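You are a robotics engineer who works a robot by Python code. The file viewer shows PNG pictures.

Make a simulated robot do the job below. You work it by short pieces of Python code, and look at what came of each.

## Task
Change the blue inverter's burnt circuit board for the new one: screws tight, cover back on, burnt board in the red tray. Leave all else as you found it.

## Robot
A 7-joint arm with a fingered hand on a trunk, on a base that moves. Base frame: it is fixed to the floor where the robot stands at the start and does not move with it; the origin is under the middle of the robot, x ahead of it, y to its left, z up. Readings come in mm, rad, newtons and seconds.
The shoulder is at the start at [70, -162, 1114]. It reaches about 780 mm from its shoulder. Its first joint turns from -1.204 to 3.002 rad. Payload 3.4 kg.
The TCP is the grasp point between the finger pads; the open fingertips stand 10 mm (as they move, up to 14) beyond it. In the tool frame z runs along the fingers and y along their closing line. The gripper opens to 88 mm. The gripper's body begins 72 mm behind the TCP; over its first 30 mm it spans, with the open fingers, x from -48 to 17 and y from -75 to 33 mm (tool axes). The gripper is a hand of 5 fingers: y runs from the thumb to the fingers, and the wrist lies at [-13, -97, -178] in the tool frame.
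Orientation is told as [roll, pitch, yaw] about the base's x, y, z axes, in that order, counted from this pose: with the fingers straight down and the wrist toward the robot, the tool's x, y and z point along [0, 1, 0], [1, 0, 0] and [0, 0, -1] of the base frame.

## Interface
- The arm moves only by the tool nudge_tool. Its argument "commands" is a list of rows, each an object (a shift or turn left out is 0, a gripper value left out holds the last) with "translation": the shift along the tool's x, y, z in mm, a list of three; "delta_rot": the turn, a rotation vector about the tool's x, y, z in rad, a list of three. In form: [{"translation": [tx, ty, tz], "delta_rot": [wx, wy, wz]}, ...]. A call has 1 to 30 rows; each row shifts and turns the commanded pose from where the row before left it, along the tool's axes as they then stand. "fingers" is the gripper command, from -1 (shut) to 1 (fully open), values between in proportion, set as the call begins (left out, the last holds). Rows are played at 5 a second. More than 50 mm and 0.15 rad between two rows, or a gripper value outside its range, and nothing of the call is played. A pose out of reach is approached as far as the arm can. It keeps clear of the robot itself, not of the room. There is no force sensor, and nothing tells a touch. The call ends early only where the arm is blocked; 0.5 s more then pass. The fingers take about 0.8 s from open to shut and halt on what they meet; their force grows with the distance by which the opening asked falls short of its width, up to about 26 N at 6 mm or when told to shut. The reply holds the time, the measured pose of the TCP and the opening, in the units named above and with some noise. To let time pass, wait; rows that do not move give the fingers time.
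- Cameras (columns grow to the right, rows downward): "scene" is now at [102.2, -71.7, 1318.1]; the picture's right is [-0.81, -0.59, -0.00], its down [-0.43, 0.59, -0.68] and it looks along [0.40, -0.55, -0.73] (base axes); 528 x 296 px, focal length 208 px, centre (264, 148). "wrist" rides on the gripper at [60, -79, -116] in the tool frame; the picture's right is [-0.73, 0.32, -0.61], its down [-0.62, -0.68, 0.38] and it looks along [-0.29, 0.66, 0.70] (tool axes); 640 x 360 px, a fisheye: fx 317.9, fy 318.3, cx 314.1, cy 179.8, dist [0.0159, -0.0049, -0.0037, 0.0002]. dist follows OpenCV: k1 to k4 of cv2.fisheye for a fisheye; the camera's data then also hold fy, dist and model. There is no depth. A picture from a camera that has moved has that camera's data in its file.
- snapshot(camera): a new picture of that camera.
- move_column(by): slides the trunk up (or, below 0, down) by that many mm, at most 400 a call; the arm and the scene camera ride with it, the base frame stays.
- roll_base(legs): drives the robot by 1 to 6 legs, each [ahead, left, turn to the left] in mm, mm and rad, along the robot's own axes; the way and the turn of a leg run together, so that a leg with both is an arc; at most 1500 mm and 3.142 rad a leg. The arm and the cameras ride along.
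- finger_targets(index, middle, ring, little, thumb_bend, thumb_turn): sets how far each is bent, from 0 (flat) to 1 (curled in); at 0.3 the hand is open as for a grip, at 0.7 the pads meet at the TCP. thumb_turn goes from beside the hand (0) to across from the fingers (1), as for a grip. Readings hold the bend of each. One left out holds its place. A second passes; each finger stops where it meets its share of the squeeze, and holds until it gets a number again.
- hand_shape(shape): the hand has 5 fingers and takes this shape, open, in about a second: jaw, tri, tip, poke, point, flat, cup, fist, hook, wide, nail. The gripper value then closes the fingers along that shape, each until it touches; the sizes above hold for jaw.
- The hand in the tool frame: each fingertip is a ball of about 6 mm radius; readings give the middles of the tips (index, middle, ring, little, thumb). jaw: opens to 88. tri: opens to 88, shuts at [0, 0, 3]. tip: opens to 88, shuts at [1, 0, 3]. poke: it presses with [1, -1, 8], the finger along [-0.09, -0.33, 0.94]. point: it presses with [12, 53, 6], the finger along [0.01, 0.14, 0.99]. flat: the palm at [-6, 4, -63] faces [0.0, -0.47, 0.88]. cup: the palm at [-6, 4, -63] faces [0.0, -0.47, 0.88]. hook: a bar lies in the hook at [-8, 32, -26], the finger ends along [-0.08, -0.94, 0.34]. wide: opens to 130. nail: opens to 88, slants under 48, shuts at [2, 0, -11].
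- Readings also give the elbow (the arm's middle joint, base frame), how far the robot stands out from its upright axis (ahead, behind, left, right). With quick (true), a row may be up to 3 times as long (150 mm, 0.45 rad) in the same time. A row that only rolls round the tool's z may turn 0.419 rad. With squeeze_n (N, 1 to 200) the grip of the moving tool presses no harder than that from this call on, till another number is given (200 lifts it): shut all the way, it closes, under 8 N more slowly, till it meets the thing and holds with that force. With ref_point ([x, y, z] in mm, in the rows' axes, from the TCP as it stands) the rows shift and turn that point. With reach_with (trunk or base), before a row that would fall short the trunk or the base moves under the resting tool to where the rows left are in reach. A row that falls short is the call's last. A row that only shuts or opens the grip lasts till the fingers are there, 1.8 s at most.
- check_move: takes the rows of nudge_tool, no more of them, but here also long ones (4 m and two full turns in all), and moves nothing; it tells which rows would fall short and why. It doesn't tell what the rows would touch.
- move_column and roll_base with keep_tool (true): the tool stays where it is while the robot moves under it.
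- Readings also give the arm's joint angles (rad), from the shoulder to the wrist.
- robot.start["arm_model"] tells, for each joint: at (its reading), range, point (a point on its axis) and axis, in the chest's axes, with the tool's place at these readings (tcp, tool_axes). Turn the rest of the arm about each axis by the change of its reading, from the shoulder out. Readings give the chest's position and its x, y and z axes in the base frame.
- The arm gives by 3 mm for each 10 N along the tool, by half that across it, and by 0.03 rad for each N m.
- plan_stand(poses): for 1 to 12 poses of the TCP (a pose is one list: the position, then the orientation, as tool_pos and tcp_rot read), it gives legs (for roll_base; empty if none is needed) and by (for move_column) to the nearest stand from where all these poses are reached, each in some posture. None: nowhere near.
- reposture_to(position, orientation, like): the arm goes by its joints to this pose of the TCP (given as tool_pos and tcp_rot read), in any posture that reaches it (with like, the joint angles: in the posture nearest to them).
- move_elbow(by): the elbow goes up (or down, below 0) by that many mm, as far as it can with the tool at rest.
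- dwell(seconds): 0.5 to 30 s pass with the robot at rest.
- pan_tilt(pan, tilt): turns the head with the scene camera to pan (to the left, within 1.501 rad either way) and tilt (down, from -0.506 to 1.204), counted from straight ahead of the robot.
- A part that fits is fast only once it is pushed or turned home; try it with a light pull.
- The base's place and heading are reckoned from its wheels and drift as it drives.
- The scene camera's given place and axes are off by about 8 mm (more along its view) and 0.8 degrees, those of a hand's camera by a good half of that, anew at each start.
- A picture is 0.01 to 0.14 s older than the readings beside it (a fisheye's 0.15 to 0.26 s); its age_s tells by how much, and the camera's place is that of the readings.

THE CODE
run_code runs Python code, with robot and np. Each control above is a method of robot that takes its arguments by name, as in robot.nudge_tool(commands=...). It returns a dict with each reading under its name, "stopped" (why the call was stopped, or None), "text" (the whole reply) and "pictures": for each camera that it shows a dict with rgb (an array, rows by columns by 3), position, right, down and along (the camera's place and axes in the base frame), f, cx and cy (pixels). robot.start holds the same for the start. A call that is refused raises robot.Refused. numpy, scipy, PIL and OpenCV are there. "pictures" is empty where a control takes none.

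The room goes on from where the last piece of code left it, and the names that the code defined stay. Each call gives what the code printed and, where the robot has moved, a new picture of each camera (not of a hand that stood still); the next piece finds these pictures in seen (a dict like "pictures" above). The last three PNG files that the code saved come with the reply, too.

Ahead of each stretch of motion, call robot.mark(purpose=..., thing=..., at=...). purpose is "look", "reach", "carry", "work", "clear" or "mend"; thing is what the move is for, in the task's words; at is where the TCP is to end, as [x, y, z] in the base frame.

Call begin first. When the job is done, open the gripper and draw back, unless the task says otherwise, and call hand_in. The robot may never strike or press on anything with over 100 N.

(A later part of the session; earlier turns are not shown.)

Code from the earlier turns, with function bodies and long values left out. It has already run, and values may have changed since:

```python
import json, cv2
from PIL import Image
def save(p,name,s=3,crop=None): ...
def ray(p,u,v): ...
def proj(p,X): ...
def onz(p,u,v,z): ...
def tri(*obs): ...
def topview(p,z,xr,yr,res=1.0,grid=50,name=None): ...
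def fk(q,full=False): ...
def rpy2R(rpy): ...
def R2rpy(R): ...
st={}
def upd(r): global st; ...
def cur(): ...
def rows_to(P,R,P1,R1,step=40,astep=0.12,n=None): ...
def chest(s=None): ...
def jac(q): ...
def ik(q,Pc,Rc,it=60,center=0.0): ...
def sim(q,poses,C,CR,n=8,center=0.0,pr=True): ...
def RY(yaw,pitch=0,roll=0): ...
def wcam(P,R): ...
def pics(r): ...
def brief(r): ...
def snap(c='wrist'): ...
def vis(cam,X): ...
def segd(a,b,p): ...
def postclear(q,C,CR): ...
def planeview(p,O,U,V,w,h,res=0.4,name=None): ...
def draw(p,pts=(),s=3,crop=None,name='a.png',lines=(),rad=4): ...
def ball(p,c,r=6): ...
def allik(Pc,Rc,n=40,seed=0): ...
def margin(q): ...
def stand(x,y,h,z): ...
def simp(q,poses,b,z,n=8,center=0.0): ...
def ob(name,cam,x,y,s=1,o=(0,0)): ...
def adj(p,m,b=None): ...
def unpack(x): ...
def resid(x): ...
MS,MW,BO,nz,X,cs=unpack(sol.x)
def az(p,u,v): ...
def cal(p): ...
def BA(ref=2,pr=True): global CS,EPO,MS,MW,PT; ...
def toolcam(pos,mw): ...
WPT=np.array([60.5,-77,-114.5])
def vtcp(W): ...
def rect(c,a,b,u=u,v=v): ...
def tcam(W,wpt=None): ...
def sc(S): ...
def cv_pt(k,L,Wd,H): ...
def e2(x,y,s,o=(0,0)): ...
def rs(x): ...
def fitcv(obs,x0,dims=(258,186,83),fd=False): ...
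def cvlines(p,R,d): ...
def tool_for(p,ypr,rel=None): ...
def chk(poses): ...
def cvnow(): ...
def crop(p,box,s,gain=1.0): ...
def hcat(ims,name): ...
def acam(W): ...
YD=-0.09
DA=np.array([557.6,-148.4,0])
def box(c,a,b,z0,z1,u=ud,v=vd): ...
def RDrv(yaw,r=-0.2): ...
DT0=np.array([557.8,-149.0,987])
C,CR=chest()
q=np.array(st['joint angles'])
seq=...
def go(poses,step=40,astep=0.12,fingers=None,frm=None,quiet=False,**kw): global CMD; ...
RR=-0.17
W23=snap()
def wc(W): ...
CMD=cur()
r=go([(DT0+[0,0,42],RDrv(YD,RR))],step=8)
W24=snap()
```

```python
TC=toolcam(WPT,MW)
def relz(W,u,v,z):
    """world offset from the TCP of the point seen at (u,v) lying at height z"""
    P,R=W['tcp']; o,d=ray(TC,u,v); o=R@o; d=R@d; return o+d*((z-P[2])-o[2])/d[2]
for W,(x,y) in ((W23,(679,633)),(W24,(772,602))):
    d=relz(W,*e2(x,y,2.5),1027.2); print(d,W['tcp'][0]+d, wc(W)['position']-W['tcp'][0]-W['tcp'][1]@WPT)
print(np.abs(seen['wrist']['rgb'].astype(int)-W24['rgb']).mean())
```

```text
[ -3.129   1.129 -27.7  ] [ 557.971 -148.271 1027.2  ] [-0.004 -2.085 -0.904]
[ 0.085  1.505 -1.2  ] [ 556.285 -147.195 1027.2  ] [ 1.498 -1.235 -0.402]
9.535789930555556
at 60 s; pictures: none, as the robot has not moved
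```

```python
DT1=DT0+[0,1.5,0]
r=go([(DT1,RDrv(YD,RR))],step=10); print(r['fingertips'],r['bend'])
W25=snap()
draw(wc(W25),[[558,-149.6,1027.2]],2.5,None,'a.png',box(DA+[0.3,-1,0],20,20,922,1027)); print(vtcp(W25)[0])
```

```text
stop None t 61.7 pos [556.4, -146.6, 986.1] rot [-0.171, -0.001, -0.084] w 66.4 q [1.351, 1.117, -1.89, 2.239, -2.684, 1.279, -1.682] elb [350.0, -336.6, 1259.7]
[[8.2, 40.1, 2.9], [-7.3, 40.5, 3.1], [-23.3, 43.9, 0.1], [-34.5, 39.5, -11.7], [0.3, -40.5, 1.8]] [0.39, 0.39, 0.36, 0.41, 0.4, 0.98]
[ 557.499 -148.75   985.112]
at 62 s; pictures: scene, wrist, a.png
```

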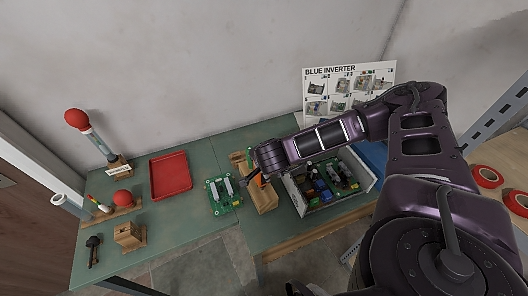

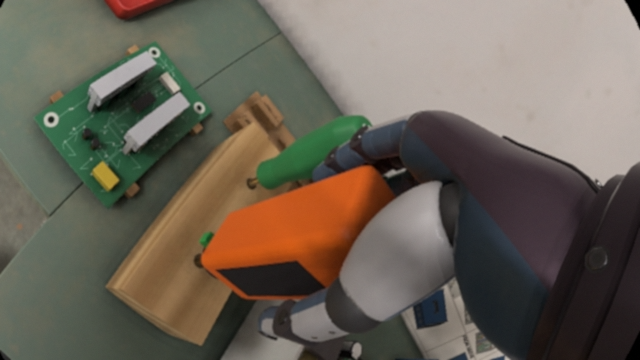

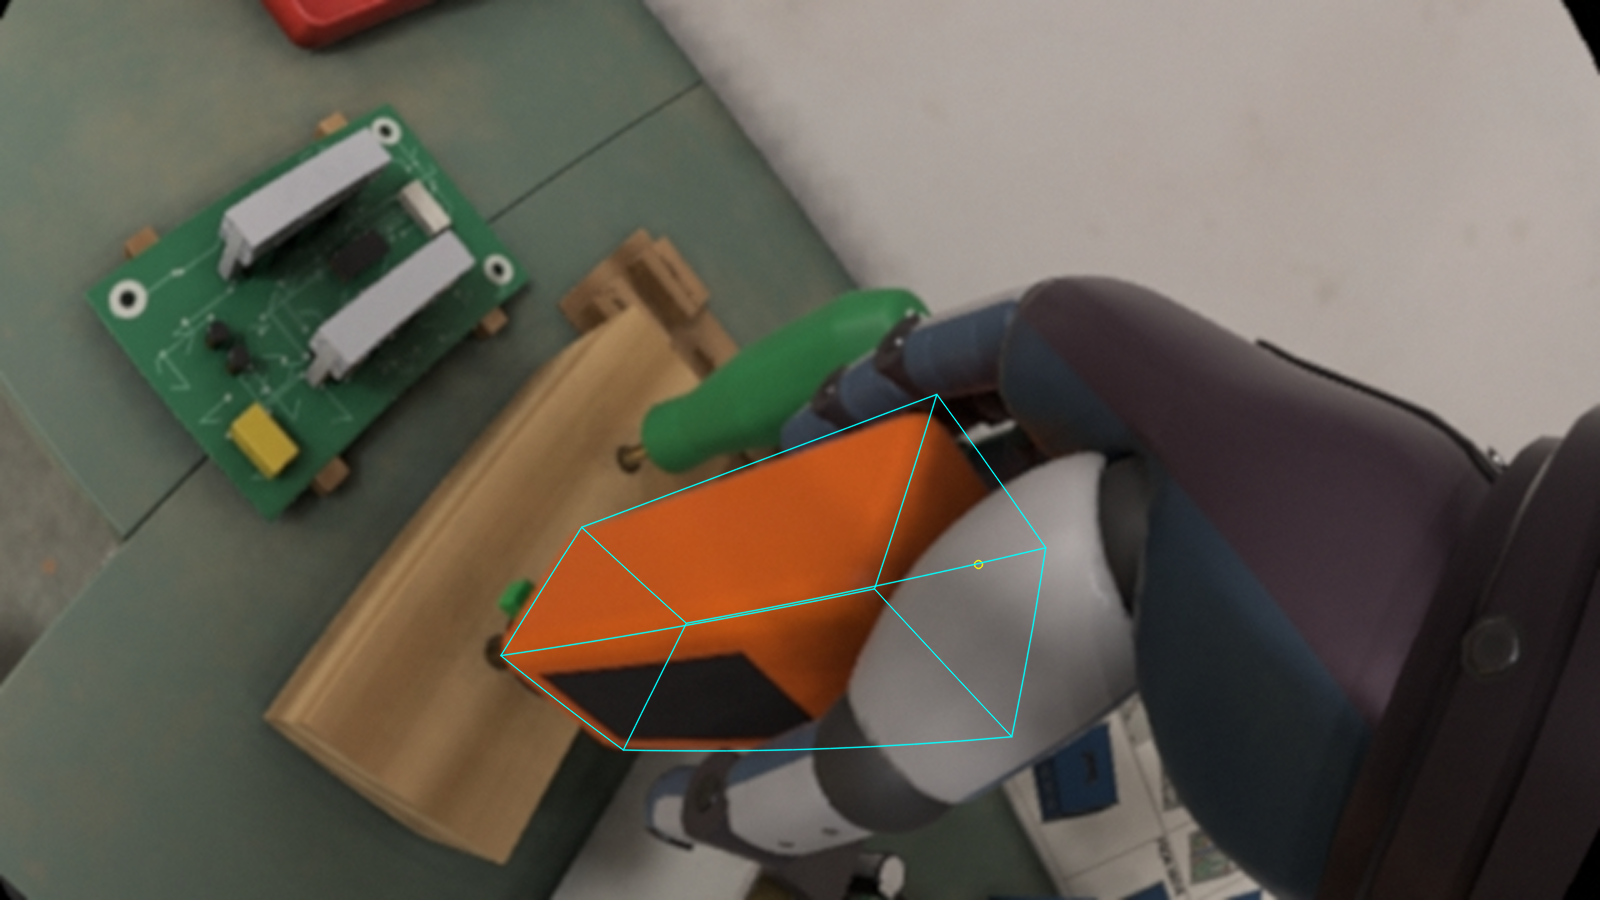

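```python
robot.mark(purpose="carry", thing="power screwdriver", at=(DT1+[0,0,100]).tolist())
r=upd(robot.finger_targets(index=0.75,middle=0.75,thumb_bend=0.75)); brief(r); print(r['fingertips'],r['bend'])
r=upd(robot.dwell(seconds=0.6)); brief(r); print(r['fingertips'],r['bend'])
W26=snap()
draw(wc(W26),[[558,-149.6,1027.2]],2.5,None,'a.png',box(DA+[0.3,-1,0],20,20,922,1027)); print(vtcp(W26)[0])
```

```text
stop None t 62.9 pos [555.9, -147.5, 987.2] rot [-0.17, 0.003, -0.084] w 34.3 q [1.353, 1.117, -1.888, 2.239, -2.677, 1.279, -1.686] elb [350.0, -336.6, 1259.7]
[[7.8, 25.7, 3.6], [-9.2, 27.2, 4.1], [-23.3, 43.9, 0.1], [-35.7, 41.7, -13.1], [1.3, -22.1, 5.1]] [0.51, 0.51, 0.36, 0.38, 0.36, 1.0]
stop None t 63.5 pos [556.0, -147.4, 987.1] rot [-0.17, 0.003, -0.084] w 34.3 q [1.353, 1.117, -1.888, 2.239, -2.677, 1.279, -1.684] elb [350.0, -336.6, 1259.7]
[[7.8, 25.7, 3.6], [-9.2, 27.2, 4.1], [-23.3, 43.9, 0.1], [-35.7, 41.7, -13.1], [-0.1, -22.8, 5.1]] [0.52, 0.51, 0.36, 0.38, 0.36, 1.0]
[ 556.267 -148.353  986.603]
at 64 s; pictures: scene, wrist, a.png
```

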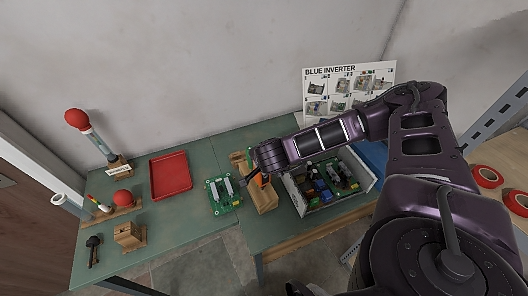

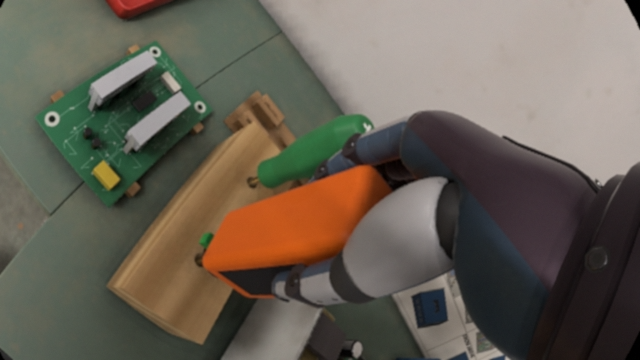

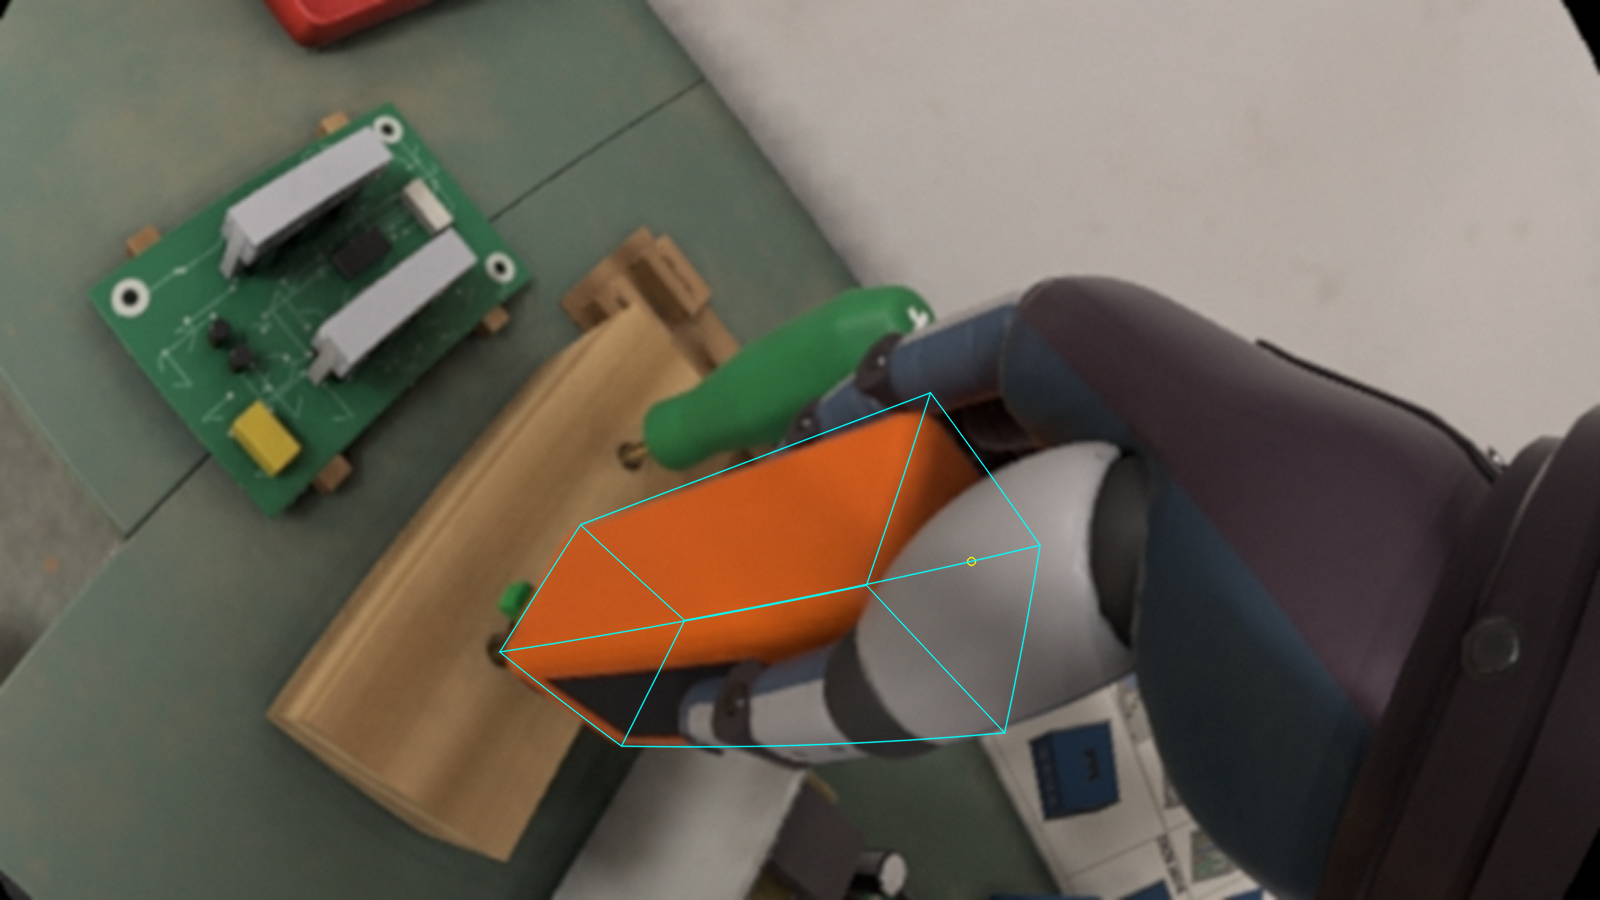

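```python
r=go([(DT1+[0,0,30],RDrv(YD,RR),8),(DT1+[0,0,90],RDrv(YD,RR),15)]); print(r['fingertips'],r['bend'])
W27=snap(); S15=snap('scene')
draw(W27,[],8,(140,200,300,320),'a.png'); draw(S15,[],10,(230,130,300,210),'b.png');
```

```text
stop None t 65.6 pos [555.2, -147.7, 1076.6] rot [-0.17, 0.001, -0.083] w 34.3 q [1.637, 1.183, -1.866, 2.363, -2.398, 1.386, -1.796] elb [338.8, -349.6, 1308.1]
[[8.6, 25.7, 3.9], [-9.2, 27.2, 4.1], [-23.3, 43.9, 0.1], [-35.7, 41.7, -13.1], [-0.1, -22.8, 5.1]] [0.52, 0.51, 0.36, 0.38, 0.36, 1.0]
at 66 s; pictures: scene, wrist, a.png, b.png
```

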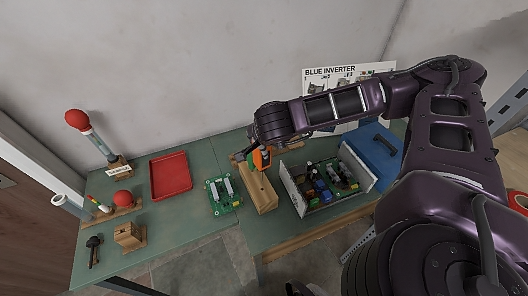

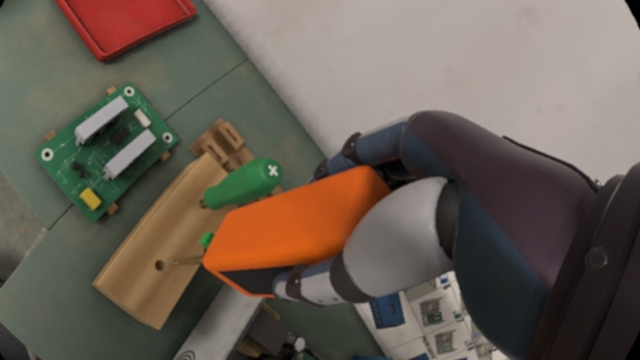

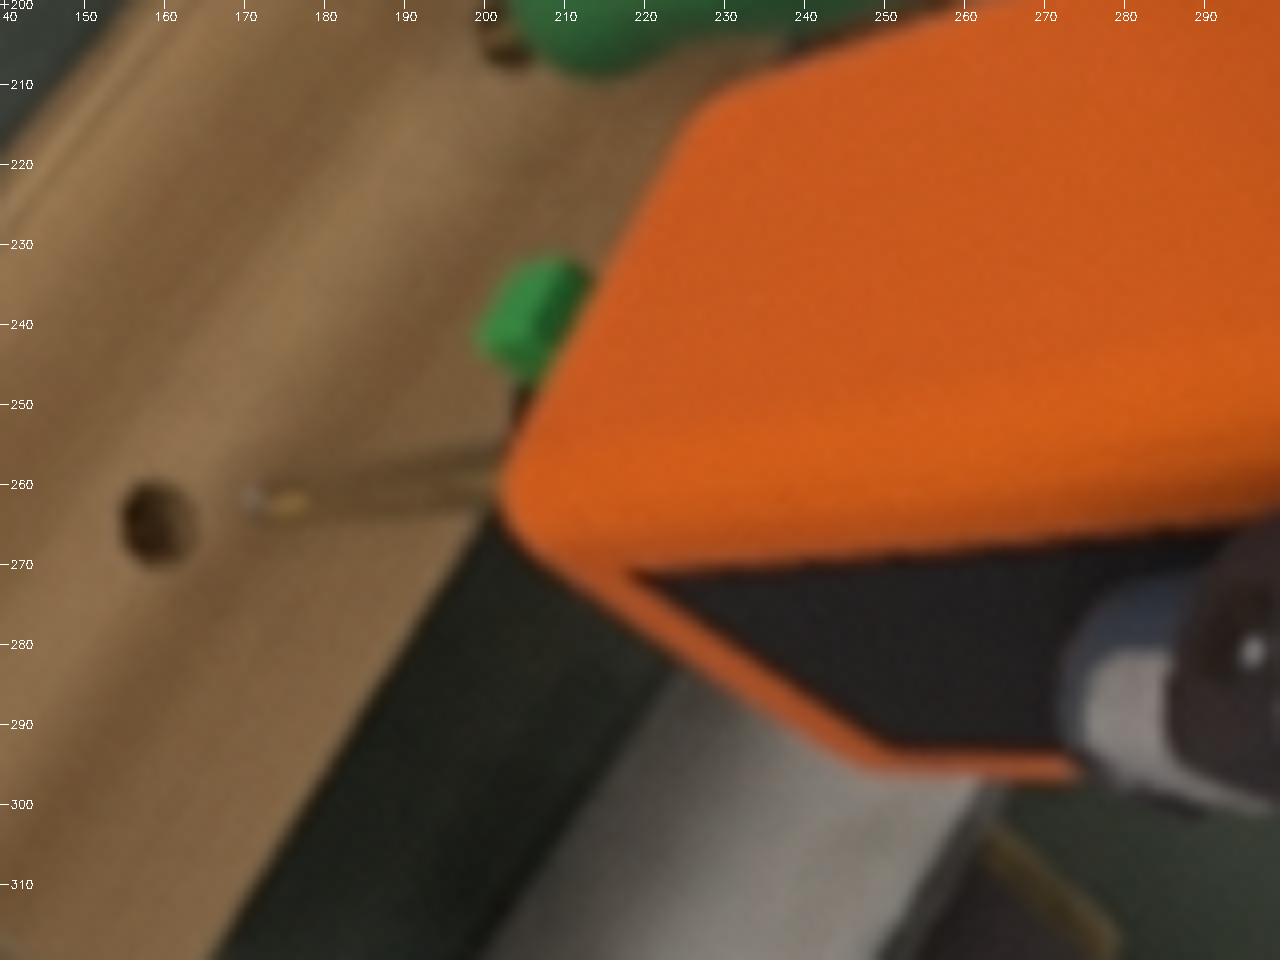

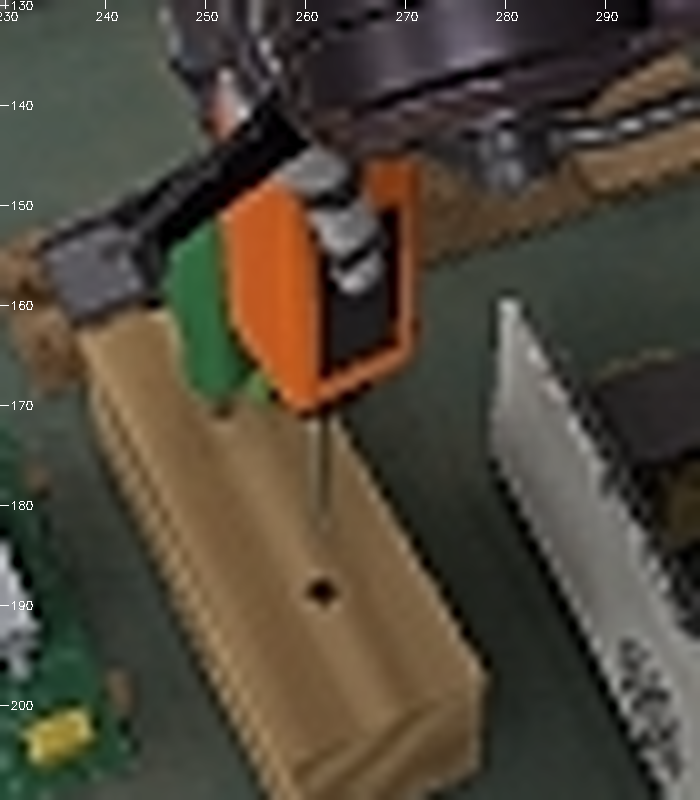

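```python
P,R=W27['tcp']
h=relz(W27,159.2,264.8,870.2); print('hole rel',h,P+h)
h0=relz(W26,198.5,259.5,870.2); print('hole rel at grip',h0)
for z in range(895,915,3):
    d=relz(W27,169.7,262,z); print(z,d,proj(sc(S15),P+d))
print(proj(sc(S15),P+h))
```

```text
hole rel [   0.868    2.067 -206.4  ] [ 556.068 -145.633  870.2  ]
hole rel at grip [   0.309    1.472 -116.9  ]
895 [   3.061    1.189 -181.6  ] [261.911 184.679]
898 [   2.289    2.075 -178.6  ] [261.792 184.498]
901 [   1.517    2.96  -175.6  ] [261.673 184.315]
904 [   0.746    3.846 -172.6  ] [261.552 184.131]
907 [  -0.026    4.731 -169.6  ] [261.43  183.944]
910 [  -0.798    5.617 -166.6  ] [261.307 183.757]
913 [  -1.57     6.502 -163.6  ] [261.184 183.567]
[262.123 189.095]
at 66 s; pictures: none, as the robot has not moved
```

```python
TIP=R.T@relz(W27,169.7,262,899.6); print(TIP)
AX=TIP/np.linalg.norm(TIP)
SCR={'BL':np.array([552.1,-404.4,828.5]),'BR':np.array([536.4,-483.8,828.5]),'FL':np.array([419.3,-379.1,828.5])}
RW=RDrv(-0.45,RR)
def tp(X,R=None):
    R=RW if R is None else R
    return np.array(X,float)-R@TIP,R
def tipnow():
    P,R=cur(); return P+R@TIP
print(CMD[0],cur()[0]); CMD=cur()
robot.mark(purpose="carry", thing="power screwdriver to the back left screw", at=tp(SCR['BL'])[0].round().tolist())
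r=go([tp([556,-195,922],RDrv(-0.15,RR))+(25,),tp([553,-370,922])+(35,),tp([552.1,-404.4,895])+(25,),tp(SCR['BL']+[0,0,15])+(15,)]); print(r['fingertips'],tipnow())
W28=snap(); S16=snap('scene')
draw(wc(W28),[SCR['BL'],tipnow()],12,(125,225,225,305),'a.png'); draw(sc(S16),[SCR['BL'],tipnow()],10,(280,130,360,210),'b.png');
```

```text
[ 32.6     1.837 173.991]
[ 557.8 -147.5 1077. ] [ 555.2 -147.7 1076.6]
stop None t 68.9 pos [550.8, -404.9, 1020.9] rot [-0.172, -0.002, -0.45] w 34.3 q [1.482, 1.557, -1.857, 1.806, -2.358, 0.902, -2.122] elb [229.0, -379.3, 1294.2]
[[8.6, 25.7, 3.9], [-9.2, 27.2, 4.1], [-23.3, 43.9, 0.1], [-35.7, 41.7, -13.1], [-0.1, -22.8, 5.1]] [ 553.791 -403.746  843.901]
at 69 s; pictures: scene, wrist, a.png, b.png
```

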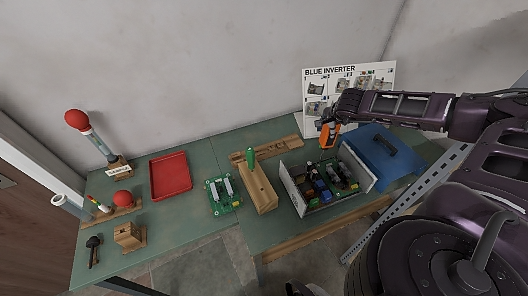

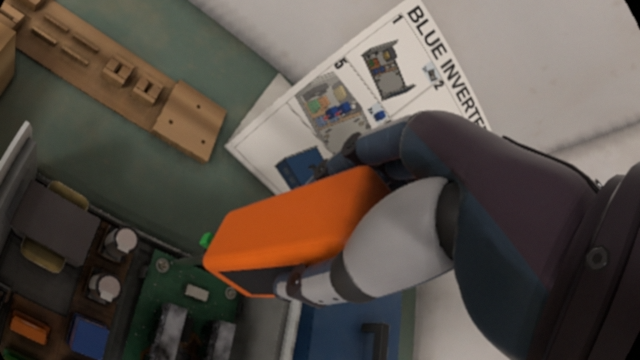

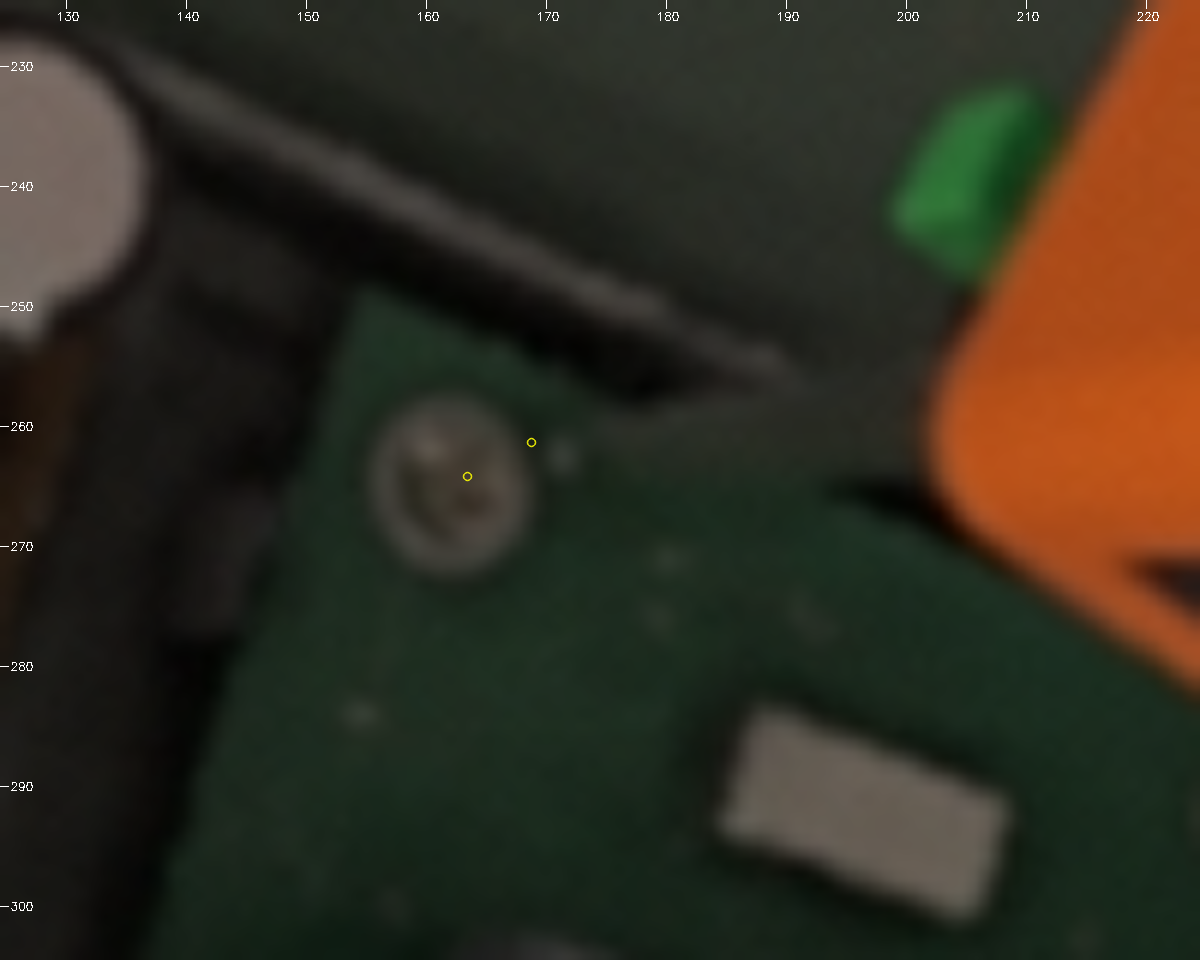

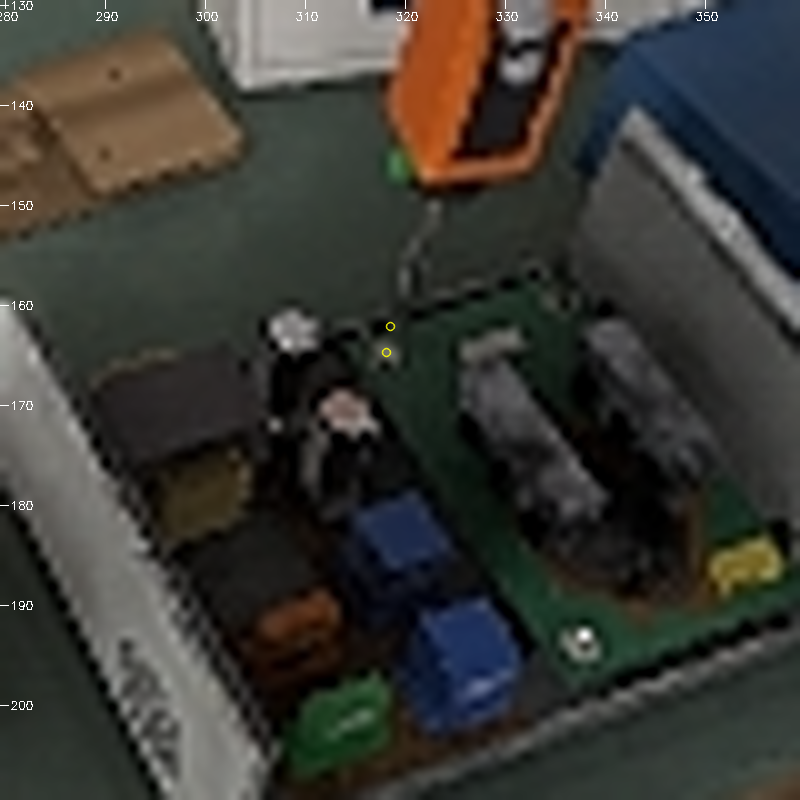

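```python
def snapn(c='wrist',n=6):
    ps=[snap(c) for _ in range(n)]; p=dict(ps[-1]); p['f32']=np.mean([q['rgb'].astype(np.float32) for q in ps],0); p['rgb']=np.clip(p['f32']+.5,0,255).astype(np.uint8); return p
def zoom(p,box,s=20,marks=(),name='a.png',lo=0.5,hi=99.0,gam=0.7):
    im=p.get('f32',p['rgb']).astype(np.float32)[box[1]:box[3],box[0]:box[2]]
    l,h=np.percentile(im,lo),np.percentile(im,hi); im=np.clip((im-l)/(h-l),0,1.3)
    im=cv2.resize(im,None,fx=s,fy=s,interpolation=cv2.INTER_LANCZOS4); im=(np.clip(im,0,1)**gam*255).astype(np.uint8); im=np.ascontiguousarray(im)
    for u in range(-(-box[0]//5)*5,box[2],5):
        x=int((u+0.5-box[0])*s); cv2.line(im,(x,0),(x,10),(255,255,0),1); cv2.putText(im,str(u),(x-14,24),0,0.45,(255,255,0),1)
    for v in range(-(-box[1]//5)*5,box[3],5):
        y=int((v+0.5-box[1])*s); cv2.line(im,(0,y),(10,y),(255,255,0),1); cv2.putText(im,str(v),(12,y+5),0,0.45,(255,255,0),1)
    for m in marks:
        x=int((m[0]+0.5-box[0])*s); y=int((m[1]+0.5-box[1])*s); cv2.drawMarker(im,(x,y),(255,0,0),cv2.MARKER_CROSS,14,1)
    if name: Image.fromarray(im).save(name)
    return im
W28=snapn()
zoom(W28,(148,246,203,282),22,[(162,264.9),(169.7,262)])
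P,R=W28['tcp']; print(relz(W28,162,264.9,826), R@TIP)
```

```text
[   1.043    2.    -194.9  ] [   2.991    1.154 -176.999]
at 69 s; pictures: a.png
```

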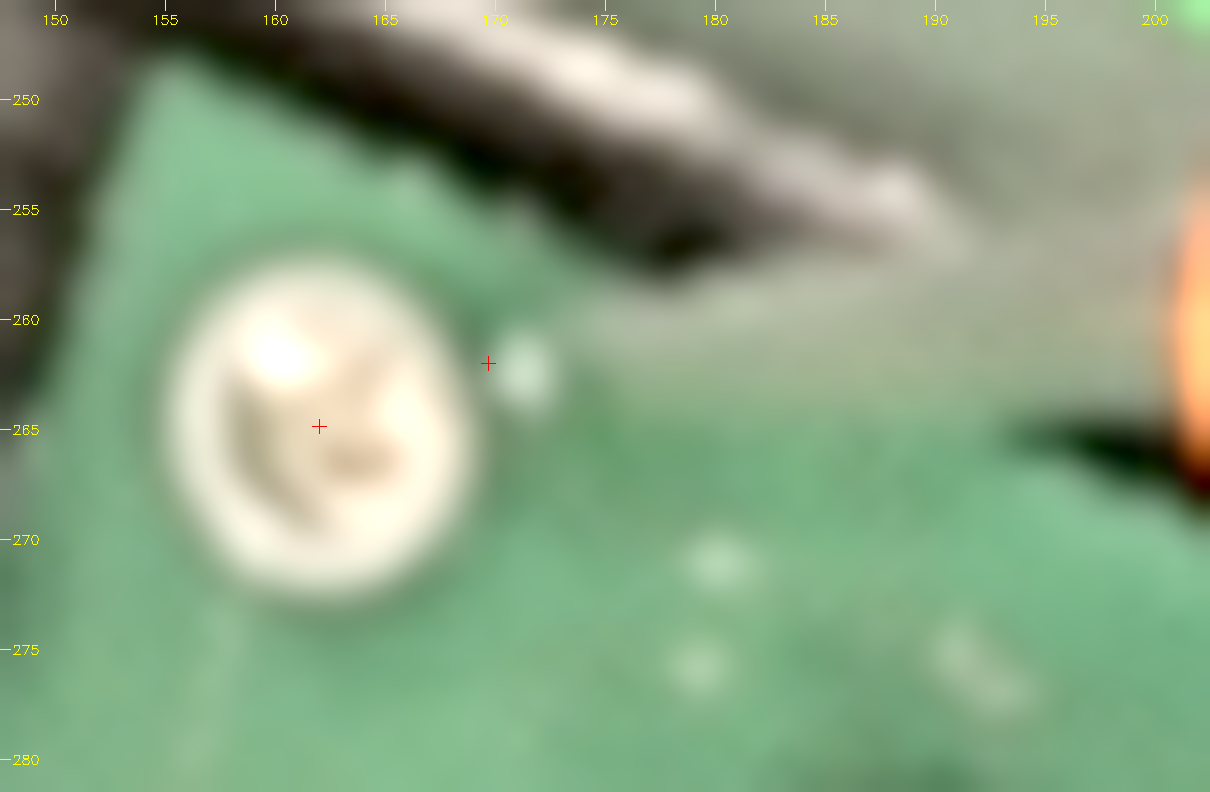

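```python
def settip(W,u,v,L):
    global TIP
    o,d=ray(TC,u,v); b=o@d; t=-b+np.sqrt(b*b-(o@o-L*L)); TIP=o+t*d; return TIP
LT=173.5
settip(W28,171.4,262.5,LT); P,R=W28['tcp']; print(TIP,R@TIP)
ZB=826.0
def off(W,u,v,z):
    P,R=W['tcp']; return relz(W,u,v,z)-R@TIP
e=off(W28,162,264.9,ZB); print(e)
def step(d,**kw):
    P,R=CMD; return go([(P+np.array(d,float),R)],**kw)
robot.mark(purpose="work", thing="back left screw", at=(CMD[0]+[e[0],e[1],e[2]+2.5]).round().tolist())
r=step([e[0],e[1],e[2]+2.5+4],step=6); print(tipnow())
W29=snapn(); zoom(W29,(148,246,203,282),22,[proj(TC,TIP)]);
```

```text
[ 31.394   1.488 170.629] [   2.404    0.757 -173.482]
[ -1.36    1.242 -21.418]
stop None t 70.0 pos [548.0, -404.4, 1008.1] rot [-0.169, -0.003, -0.45] w 34.3 q [1.45, 1.545, -1.874, 1.792, -2.393, 0.867, -2.079] elb [229.2, -380.7, 1294.3]
[ 550.786 -403.249  834.626]
at 71 s; pictures: scene, wrist, a.png
```

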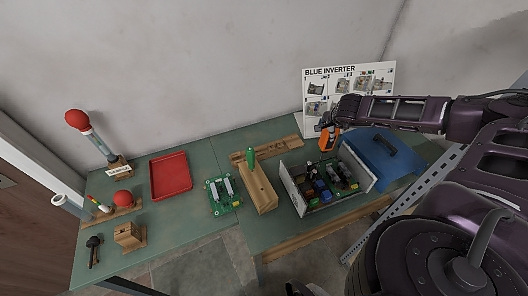

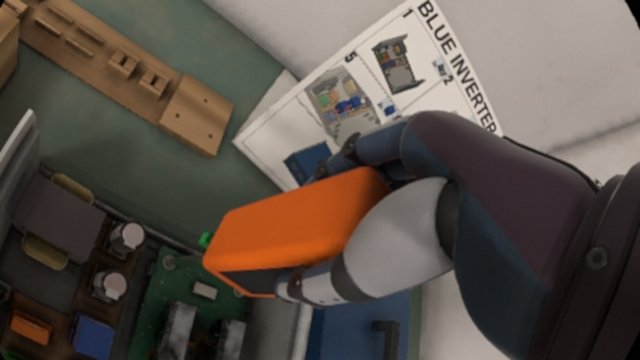

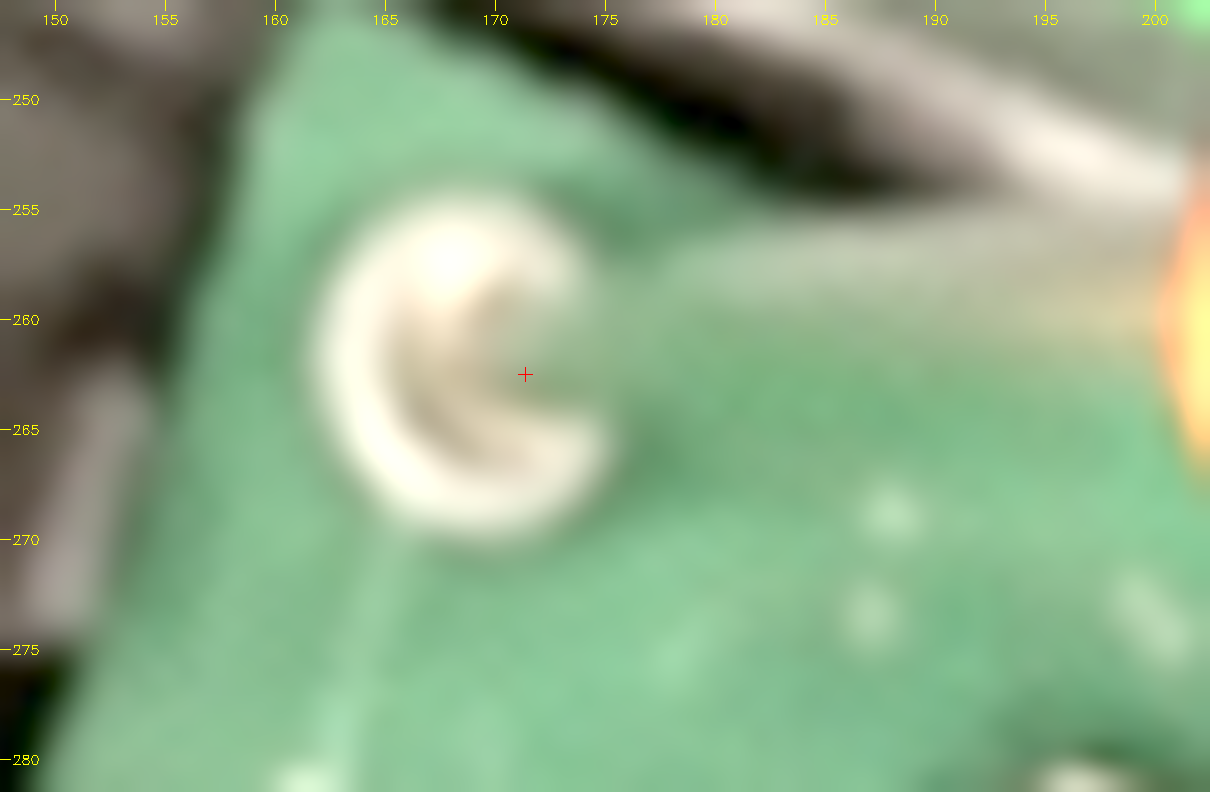

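```python
def shift(a,b,box):
    g=lambda p:cv2.cvtColor(p.get('f32',p['rgb']).astype(np.float32),cv2.COLOR_RGB2GRAY)
    A_,B_=g(a),g(b); m=6
    t=A_[box[1]:box[3],box[0]:box[2]]; s=B_[box[1]-m:box[3]+m,box[0]-m:box[2]+m]
    k=8; t=cv2.resize(t,None,fx=k,fy=k,interpolation=cv2.INTER_CUBIC); s=cv2.resize(s,None,fx=k,fy=k,interpolation=cv2.INTER_CUBIC)
    c=cv2.matchTemplate(s,t,cv2.TM_CCOEFF_NORMED); _,mx,_,loc=cv2.minMaxLoc(c); return np.array(loc)/k-m,round(mx,3)
for nm,b in dict(thumb=(280,272,320,300),pad=(212,262,250,282),green=(198,229,216,250),palm=(425,185,460,250)).items():
    print(nm,shift(W27,W28,b),shift(W28,W29,b))
print(CMD[0],cur()[0],st['fingertips'],W29['position']-W28['position'])
W30=snapn(); hcat([zoom(W,(155,248,185,276),22,[],None) for W in (W28,W29,W30)],'a.png')
```

```text
thumb (array([0.5 , 0.25]), 0.986) (array([0.875, 0.625]), 0.998)
pad (array([0.25 , 0.375]), 0.996) (array([0.5 , 0.25]), 0.995)
green (array([ 3.25 , -5.375]), 0.717) (array([-0.75 , -0.375]), 0.978)
palm (array([-0.375, -0.375]), 0.986) (array([0., 0.]), 1.0)
[ 547.914 -404.784 1005.58 ] [ 548.  -404.4 1008.1] [[8.6, 25.7, 3.9], [-9.9, 26.3, 3.6], [-23.3, 43.9, 0.1], [-35.7, 41.7, -13.1], [-1.3, -23.1, 4.6]] [ -2.1   1.2 -14.3]
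at 71 s; pictures: a.png
```

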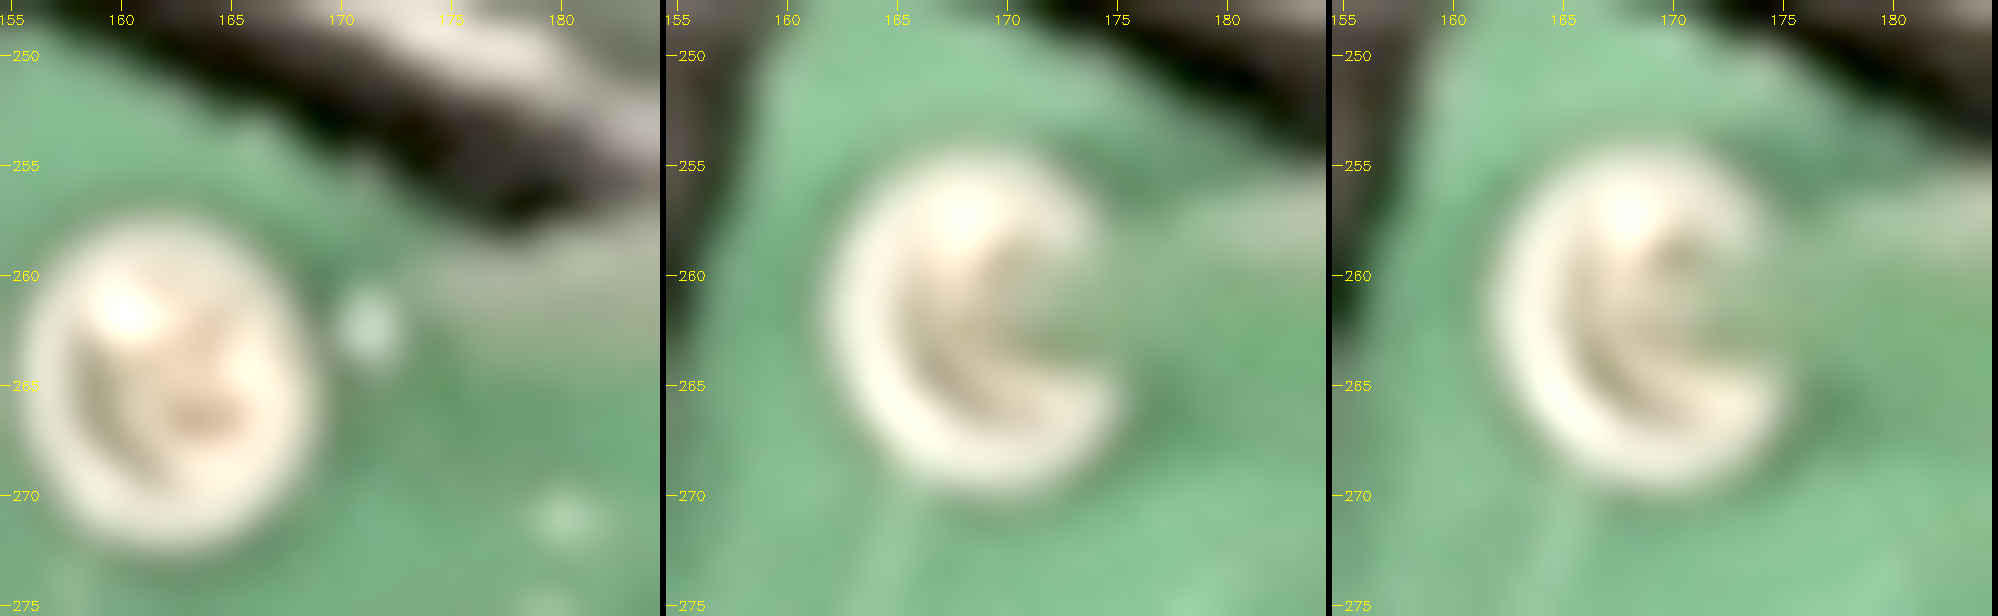

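```python
Ws_=[W30]
r=step([0,0,-3],step=2); print(r['fingertips']); Ws_.append(snapn(n=4))
for i in range(2):
    r=upd(robot.dwell(seconds=0.5)); brief(r); print(r['fingertips']); Ws_.append(snapn(n=4))
for a,b in zip(Ws_,Ws_[1:]): print(b['position'],[shift(a,b,bx)[0] for bx in [(280,272,320,300),(212,262,250,282),(190,278,220,302)]])
hcat([zoom(W,(158,250,182,274),19,[],None) for W in Ws_],'a.png')
```

```text
stop None t 71.4 pos [547.9, -403.4, 1005.6] rot [-0.169, -0.005, -0.45] w 34.3 q [1.447, 1.543, -1.876, 1.791, -2.398, 0.862, -2.072] elb [229.7, -380.3, 1292.9]
[[8.7, 25.0, 4.0], [-9.1, 26.4, 3.3], [-23.3, 43.9, 0.1], [-35.7, 41.7, -13.1], [-1.3, -22.2, 5.8]]
stop None t 73.3 pos [548.5, -405.4, 1005.9] rot [-0.169, -0.009, -0.45] w 34.3 q [1.445, 1.541, -1.876, 1.791, -2.405, 0.859, -2.066] elb [233.3, -376.9, 1295.7]
[[8.7, 26.1, 3.3], [-8.6, 30.0, 2.9], [-23.3, 43.9, 0.1], [-35.7, 41.7, -13.1], [-6.3, -20.5, 4.0]]
stop None t 74.8 pos [549.6, -404.0, 1006.0] rot [-0.169, -0.014, -0.444] w 34.3 q [1.443, 1.543, -1.878, 1.791, -2.41, 0.852, -2.068] elb [233.5, -380.2, 1291.1]
[[9.6, 25.5, 3.4], [-8.6, 30.0, 2.9], [-23.3, 43.9, 0.1], [-35.7, 41.7, -13.1], [-9.7, -20.2, 3.7]]
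[ 512.5 -299.4 1110.9] [array([4.875, 1.875]), array([6.   , 4.125]), array([1., 2.])]
[ 512.3 -299.1 1108. ] [array([5.25, 1.5 ]), array([5.375, 2.75 ]), array([-1.375, -0.125])]
[ 512.3 -300.  1107.6] [array([2.   , 1.125]), array([1.5  , 1.125]), array([-0.125,  0.25 ])]
at 76 s; pictures: scene, wrist, a.png
```

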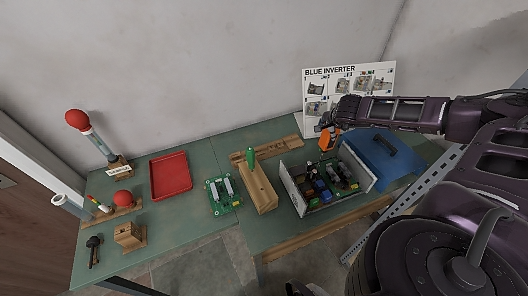

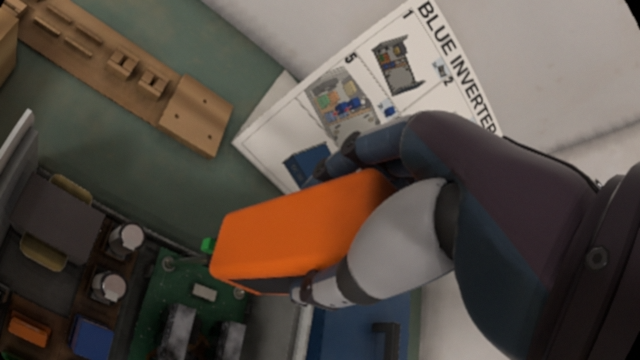

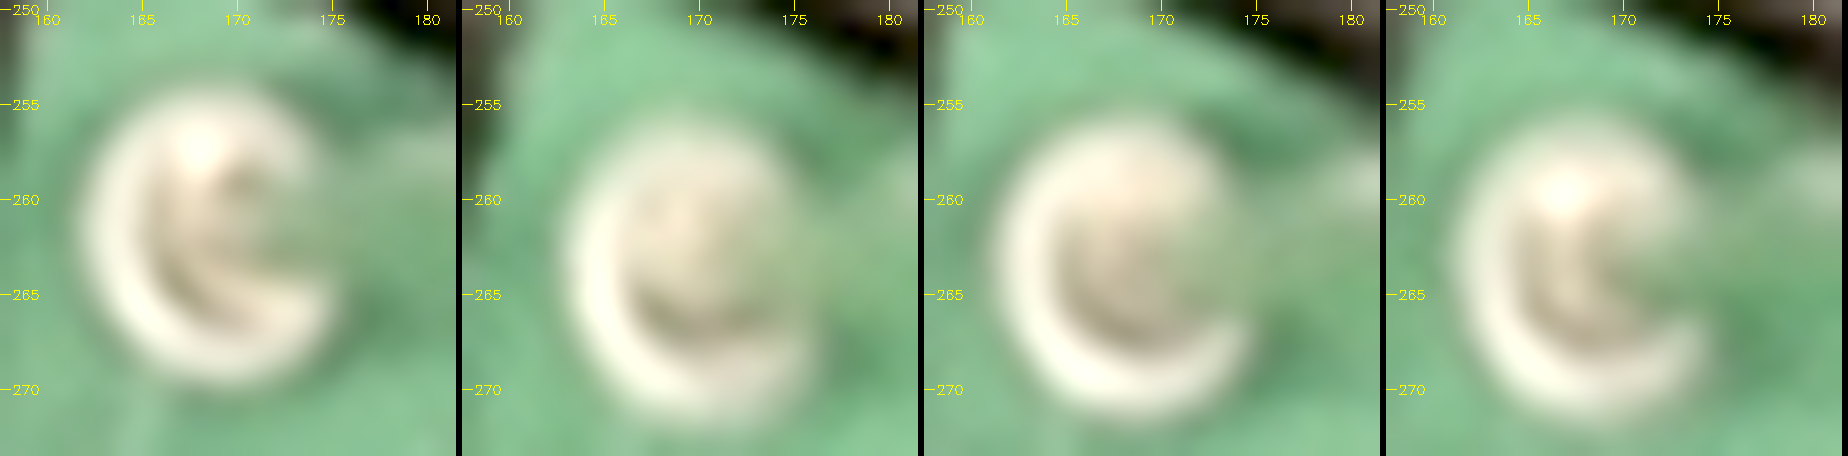

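```python
r=step([0,0,10],step=10); r=step([0,0,25],step=13); print(r['fingertips'],r['bend'])
W31=snapn(); S17=snap('scene')
draw(W31,[],6,(130,190,330,330),'a.png'); draw(S17,[],10,(290,110,370,190),'b.png');
```

```text
stop None t 76.2 pos [547.5, -403.8, 1012.8] rot [-0.172, -0.002, -0.451] w 34.0 q [1.456, 1.552, -1.861, 1.803, -2.382, 0.885, -2.094] elb [228.9, -380.8, 1294.9]
stop None t 77.0 pos [548.0, -403.2, 1037.3] rot [-0.172, -0.002, -0.453] w 34.0 q [1.491, 1.58, -1.808, 1.836, -2.323, 0.949, -2.164] elb [222.1, -381.3, 1296.1]
[[8.6, 25.3, 3.6], [-9.6, 28.9, 3.2], [-23.3, 43.9, 0.1], [-35.7, 41.7, -13.1], [-6.6, -21.2, 3.6]] [0.52, 0.49, 0.36, 0.38, 0.66, 1.0]
at 77 s; pictures: scene, wrist, a.png, b.png
```

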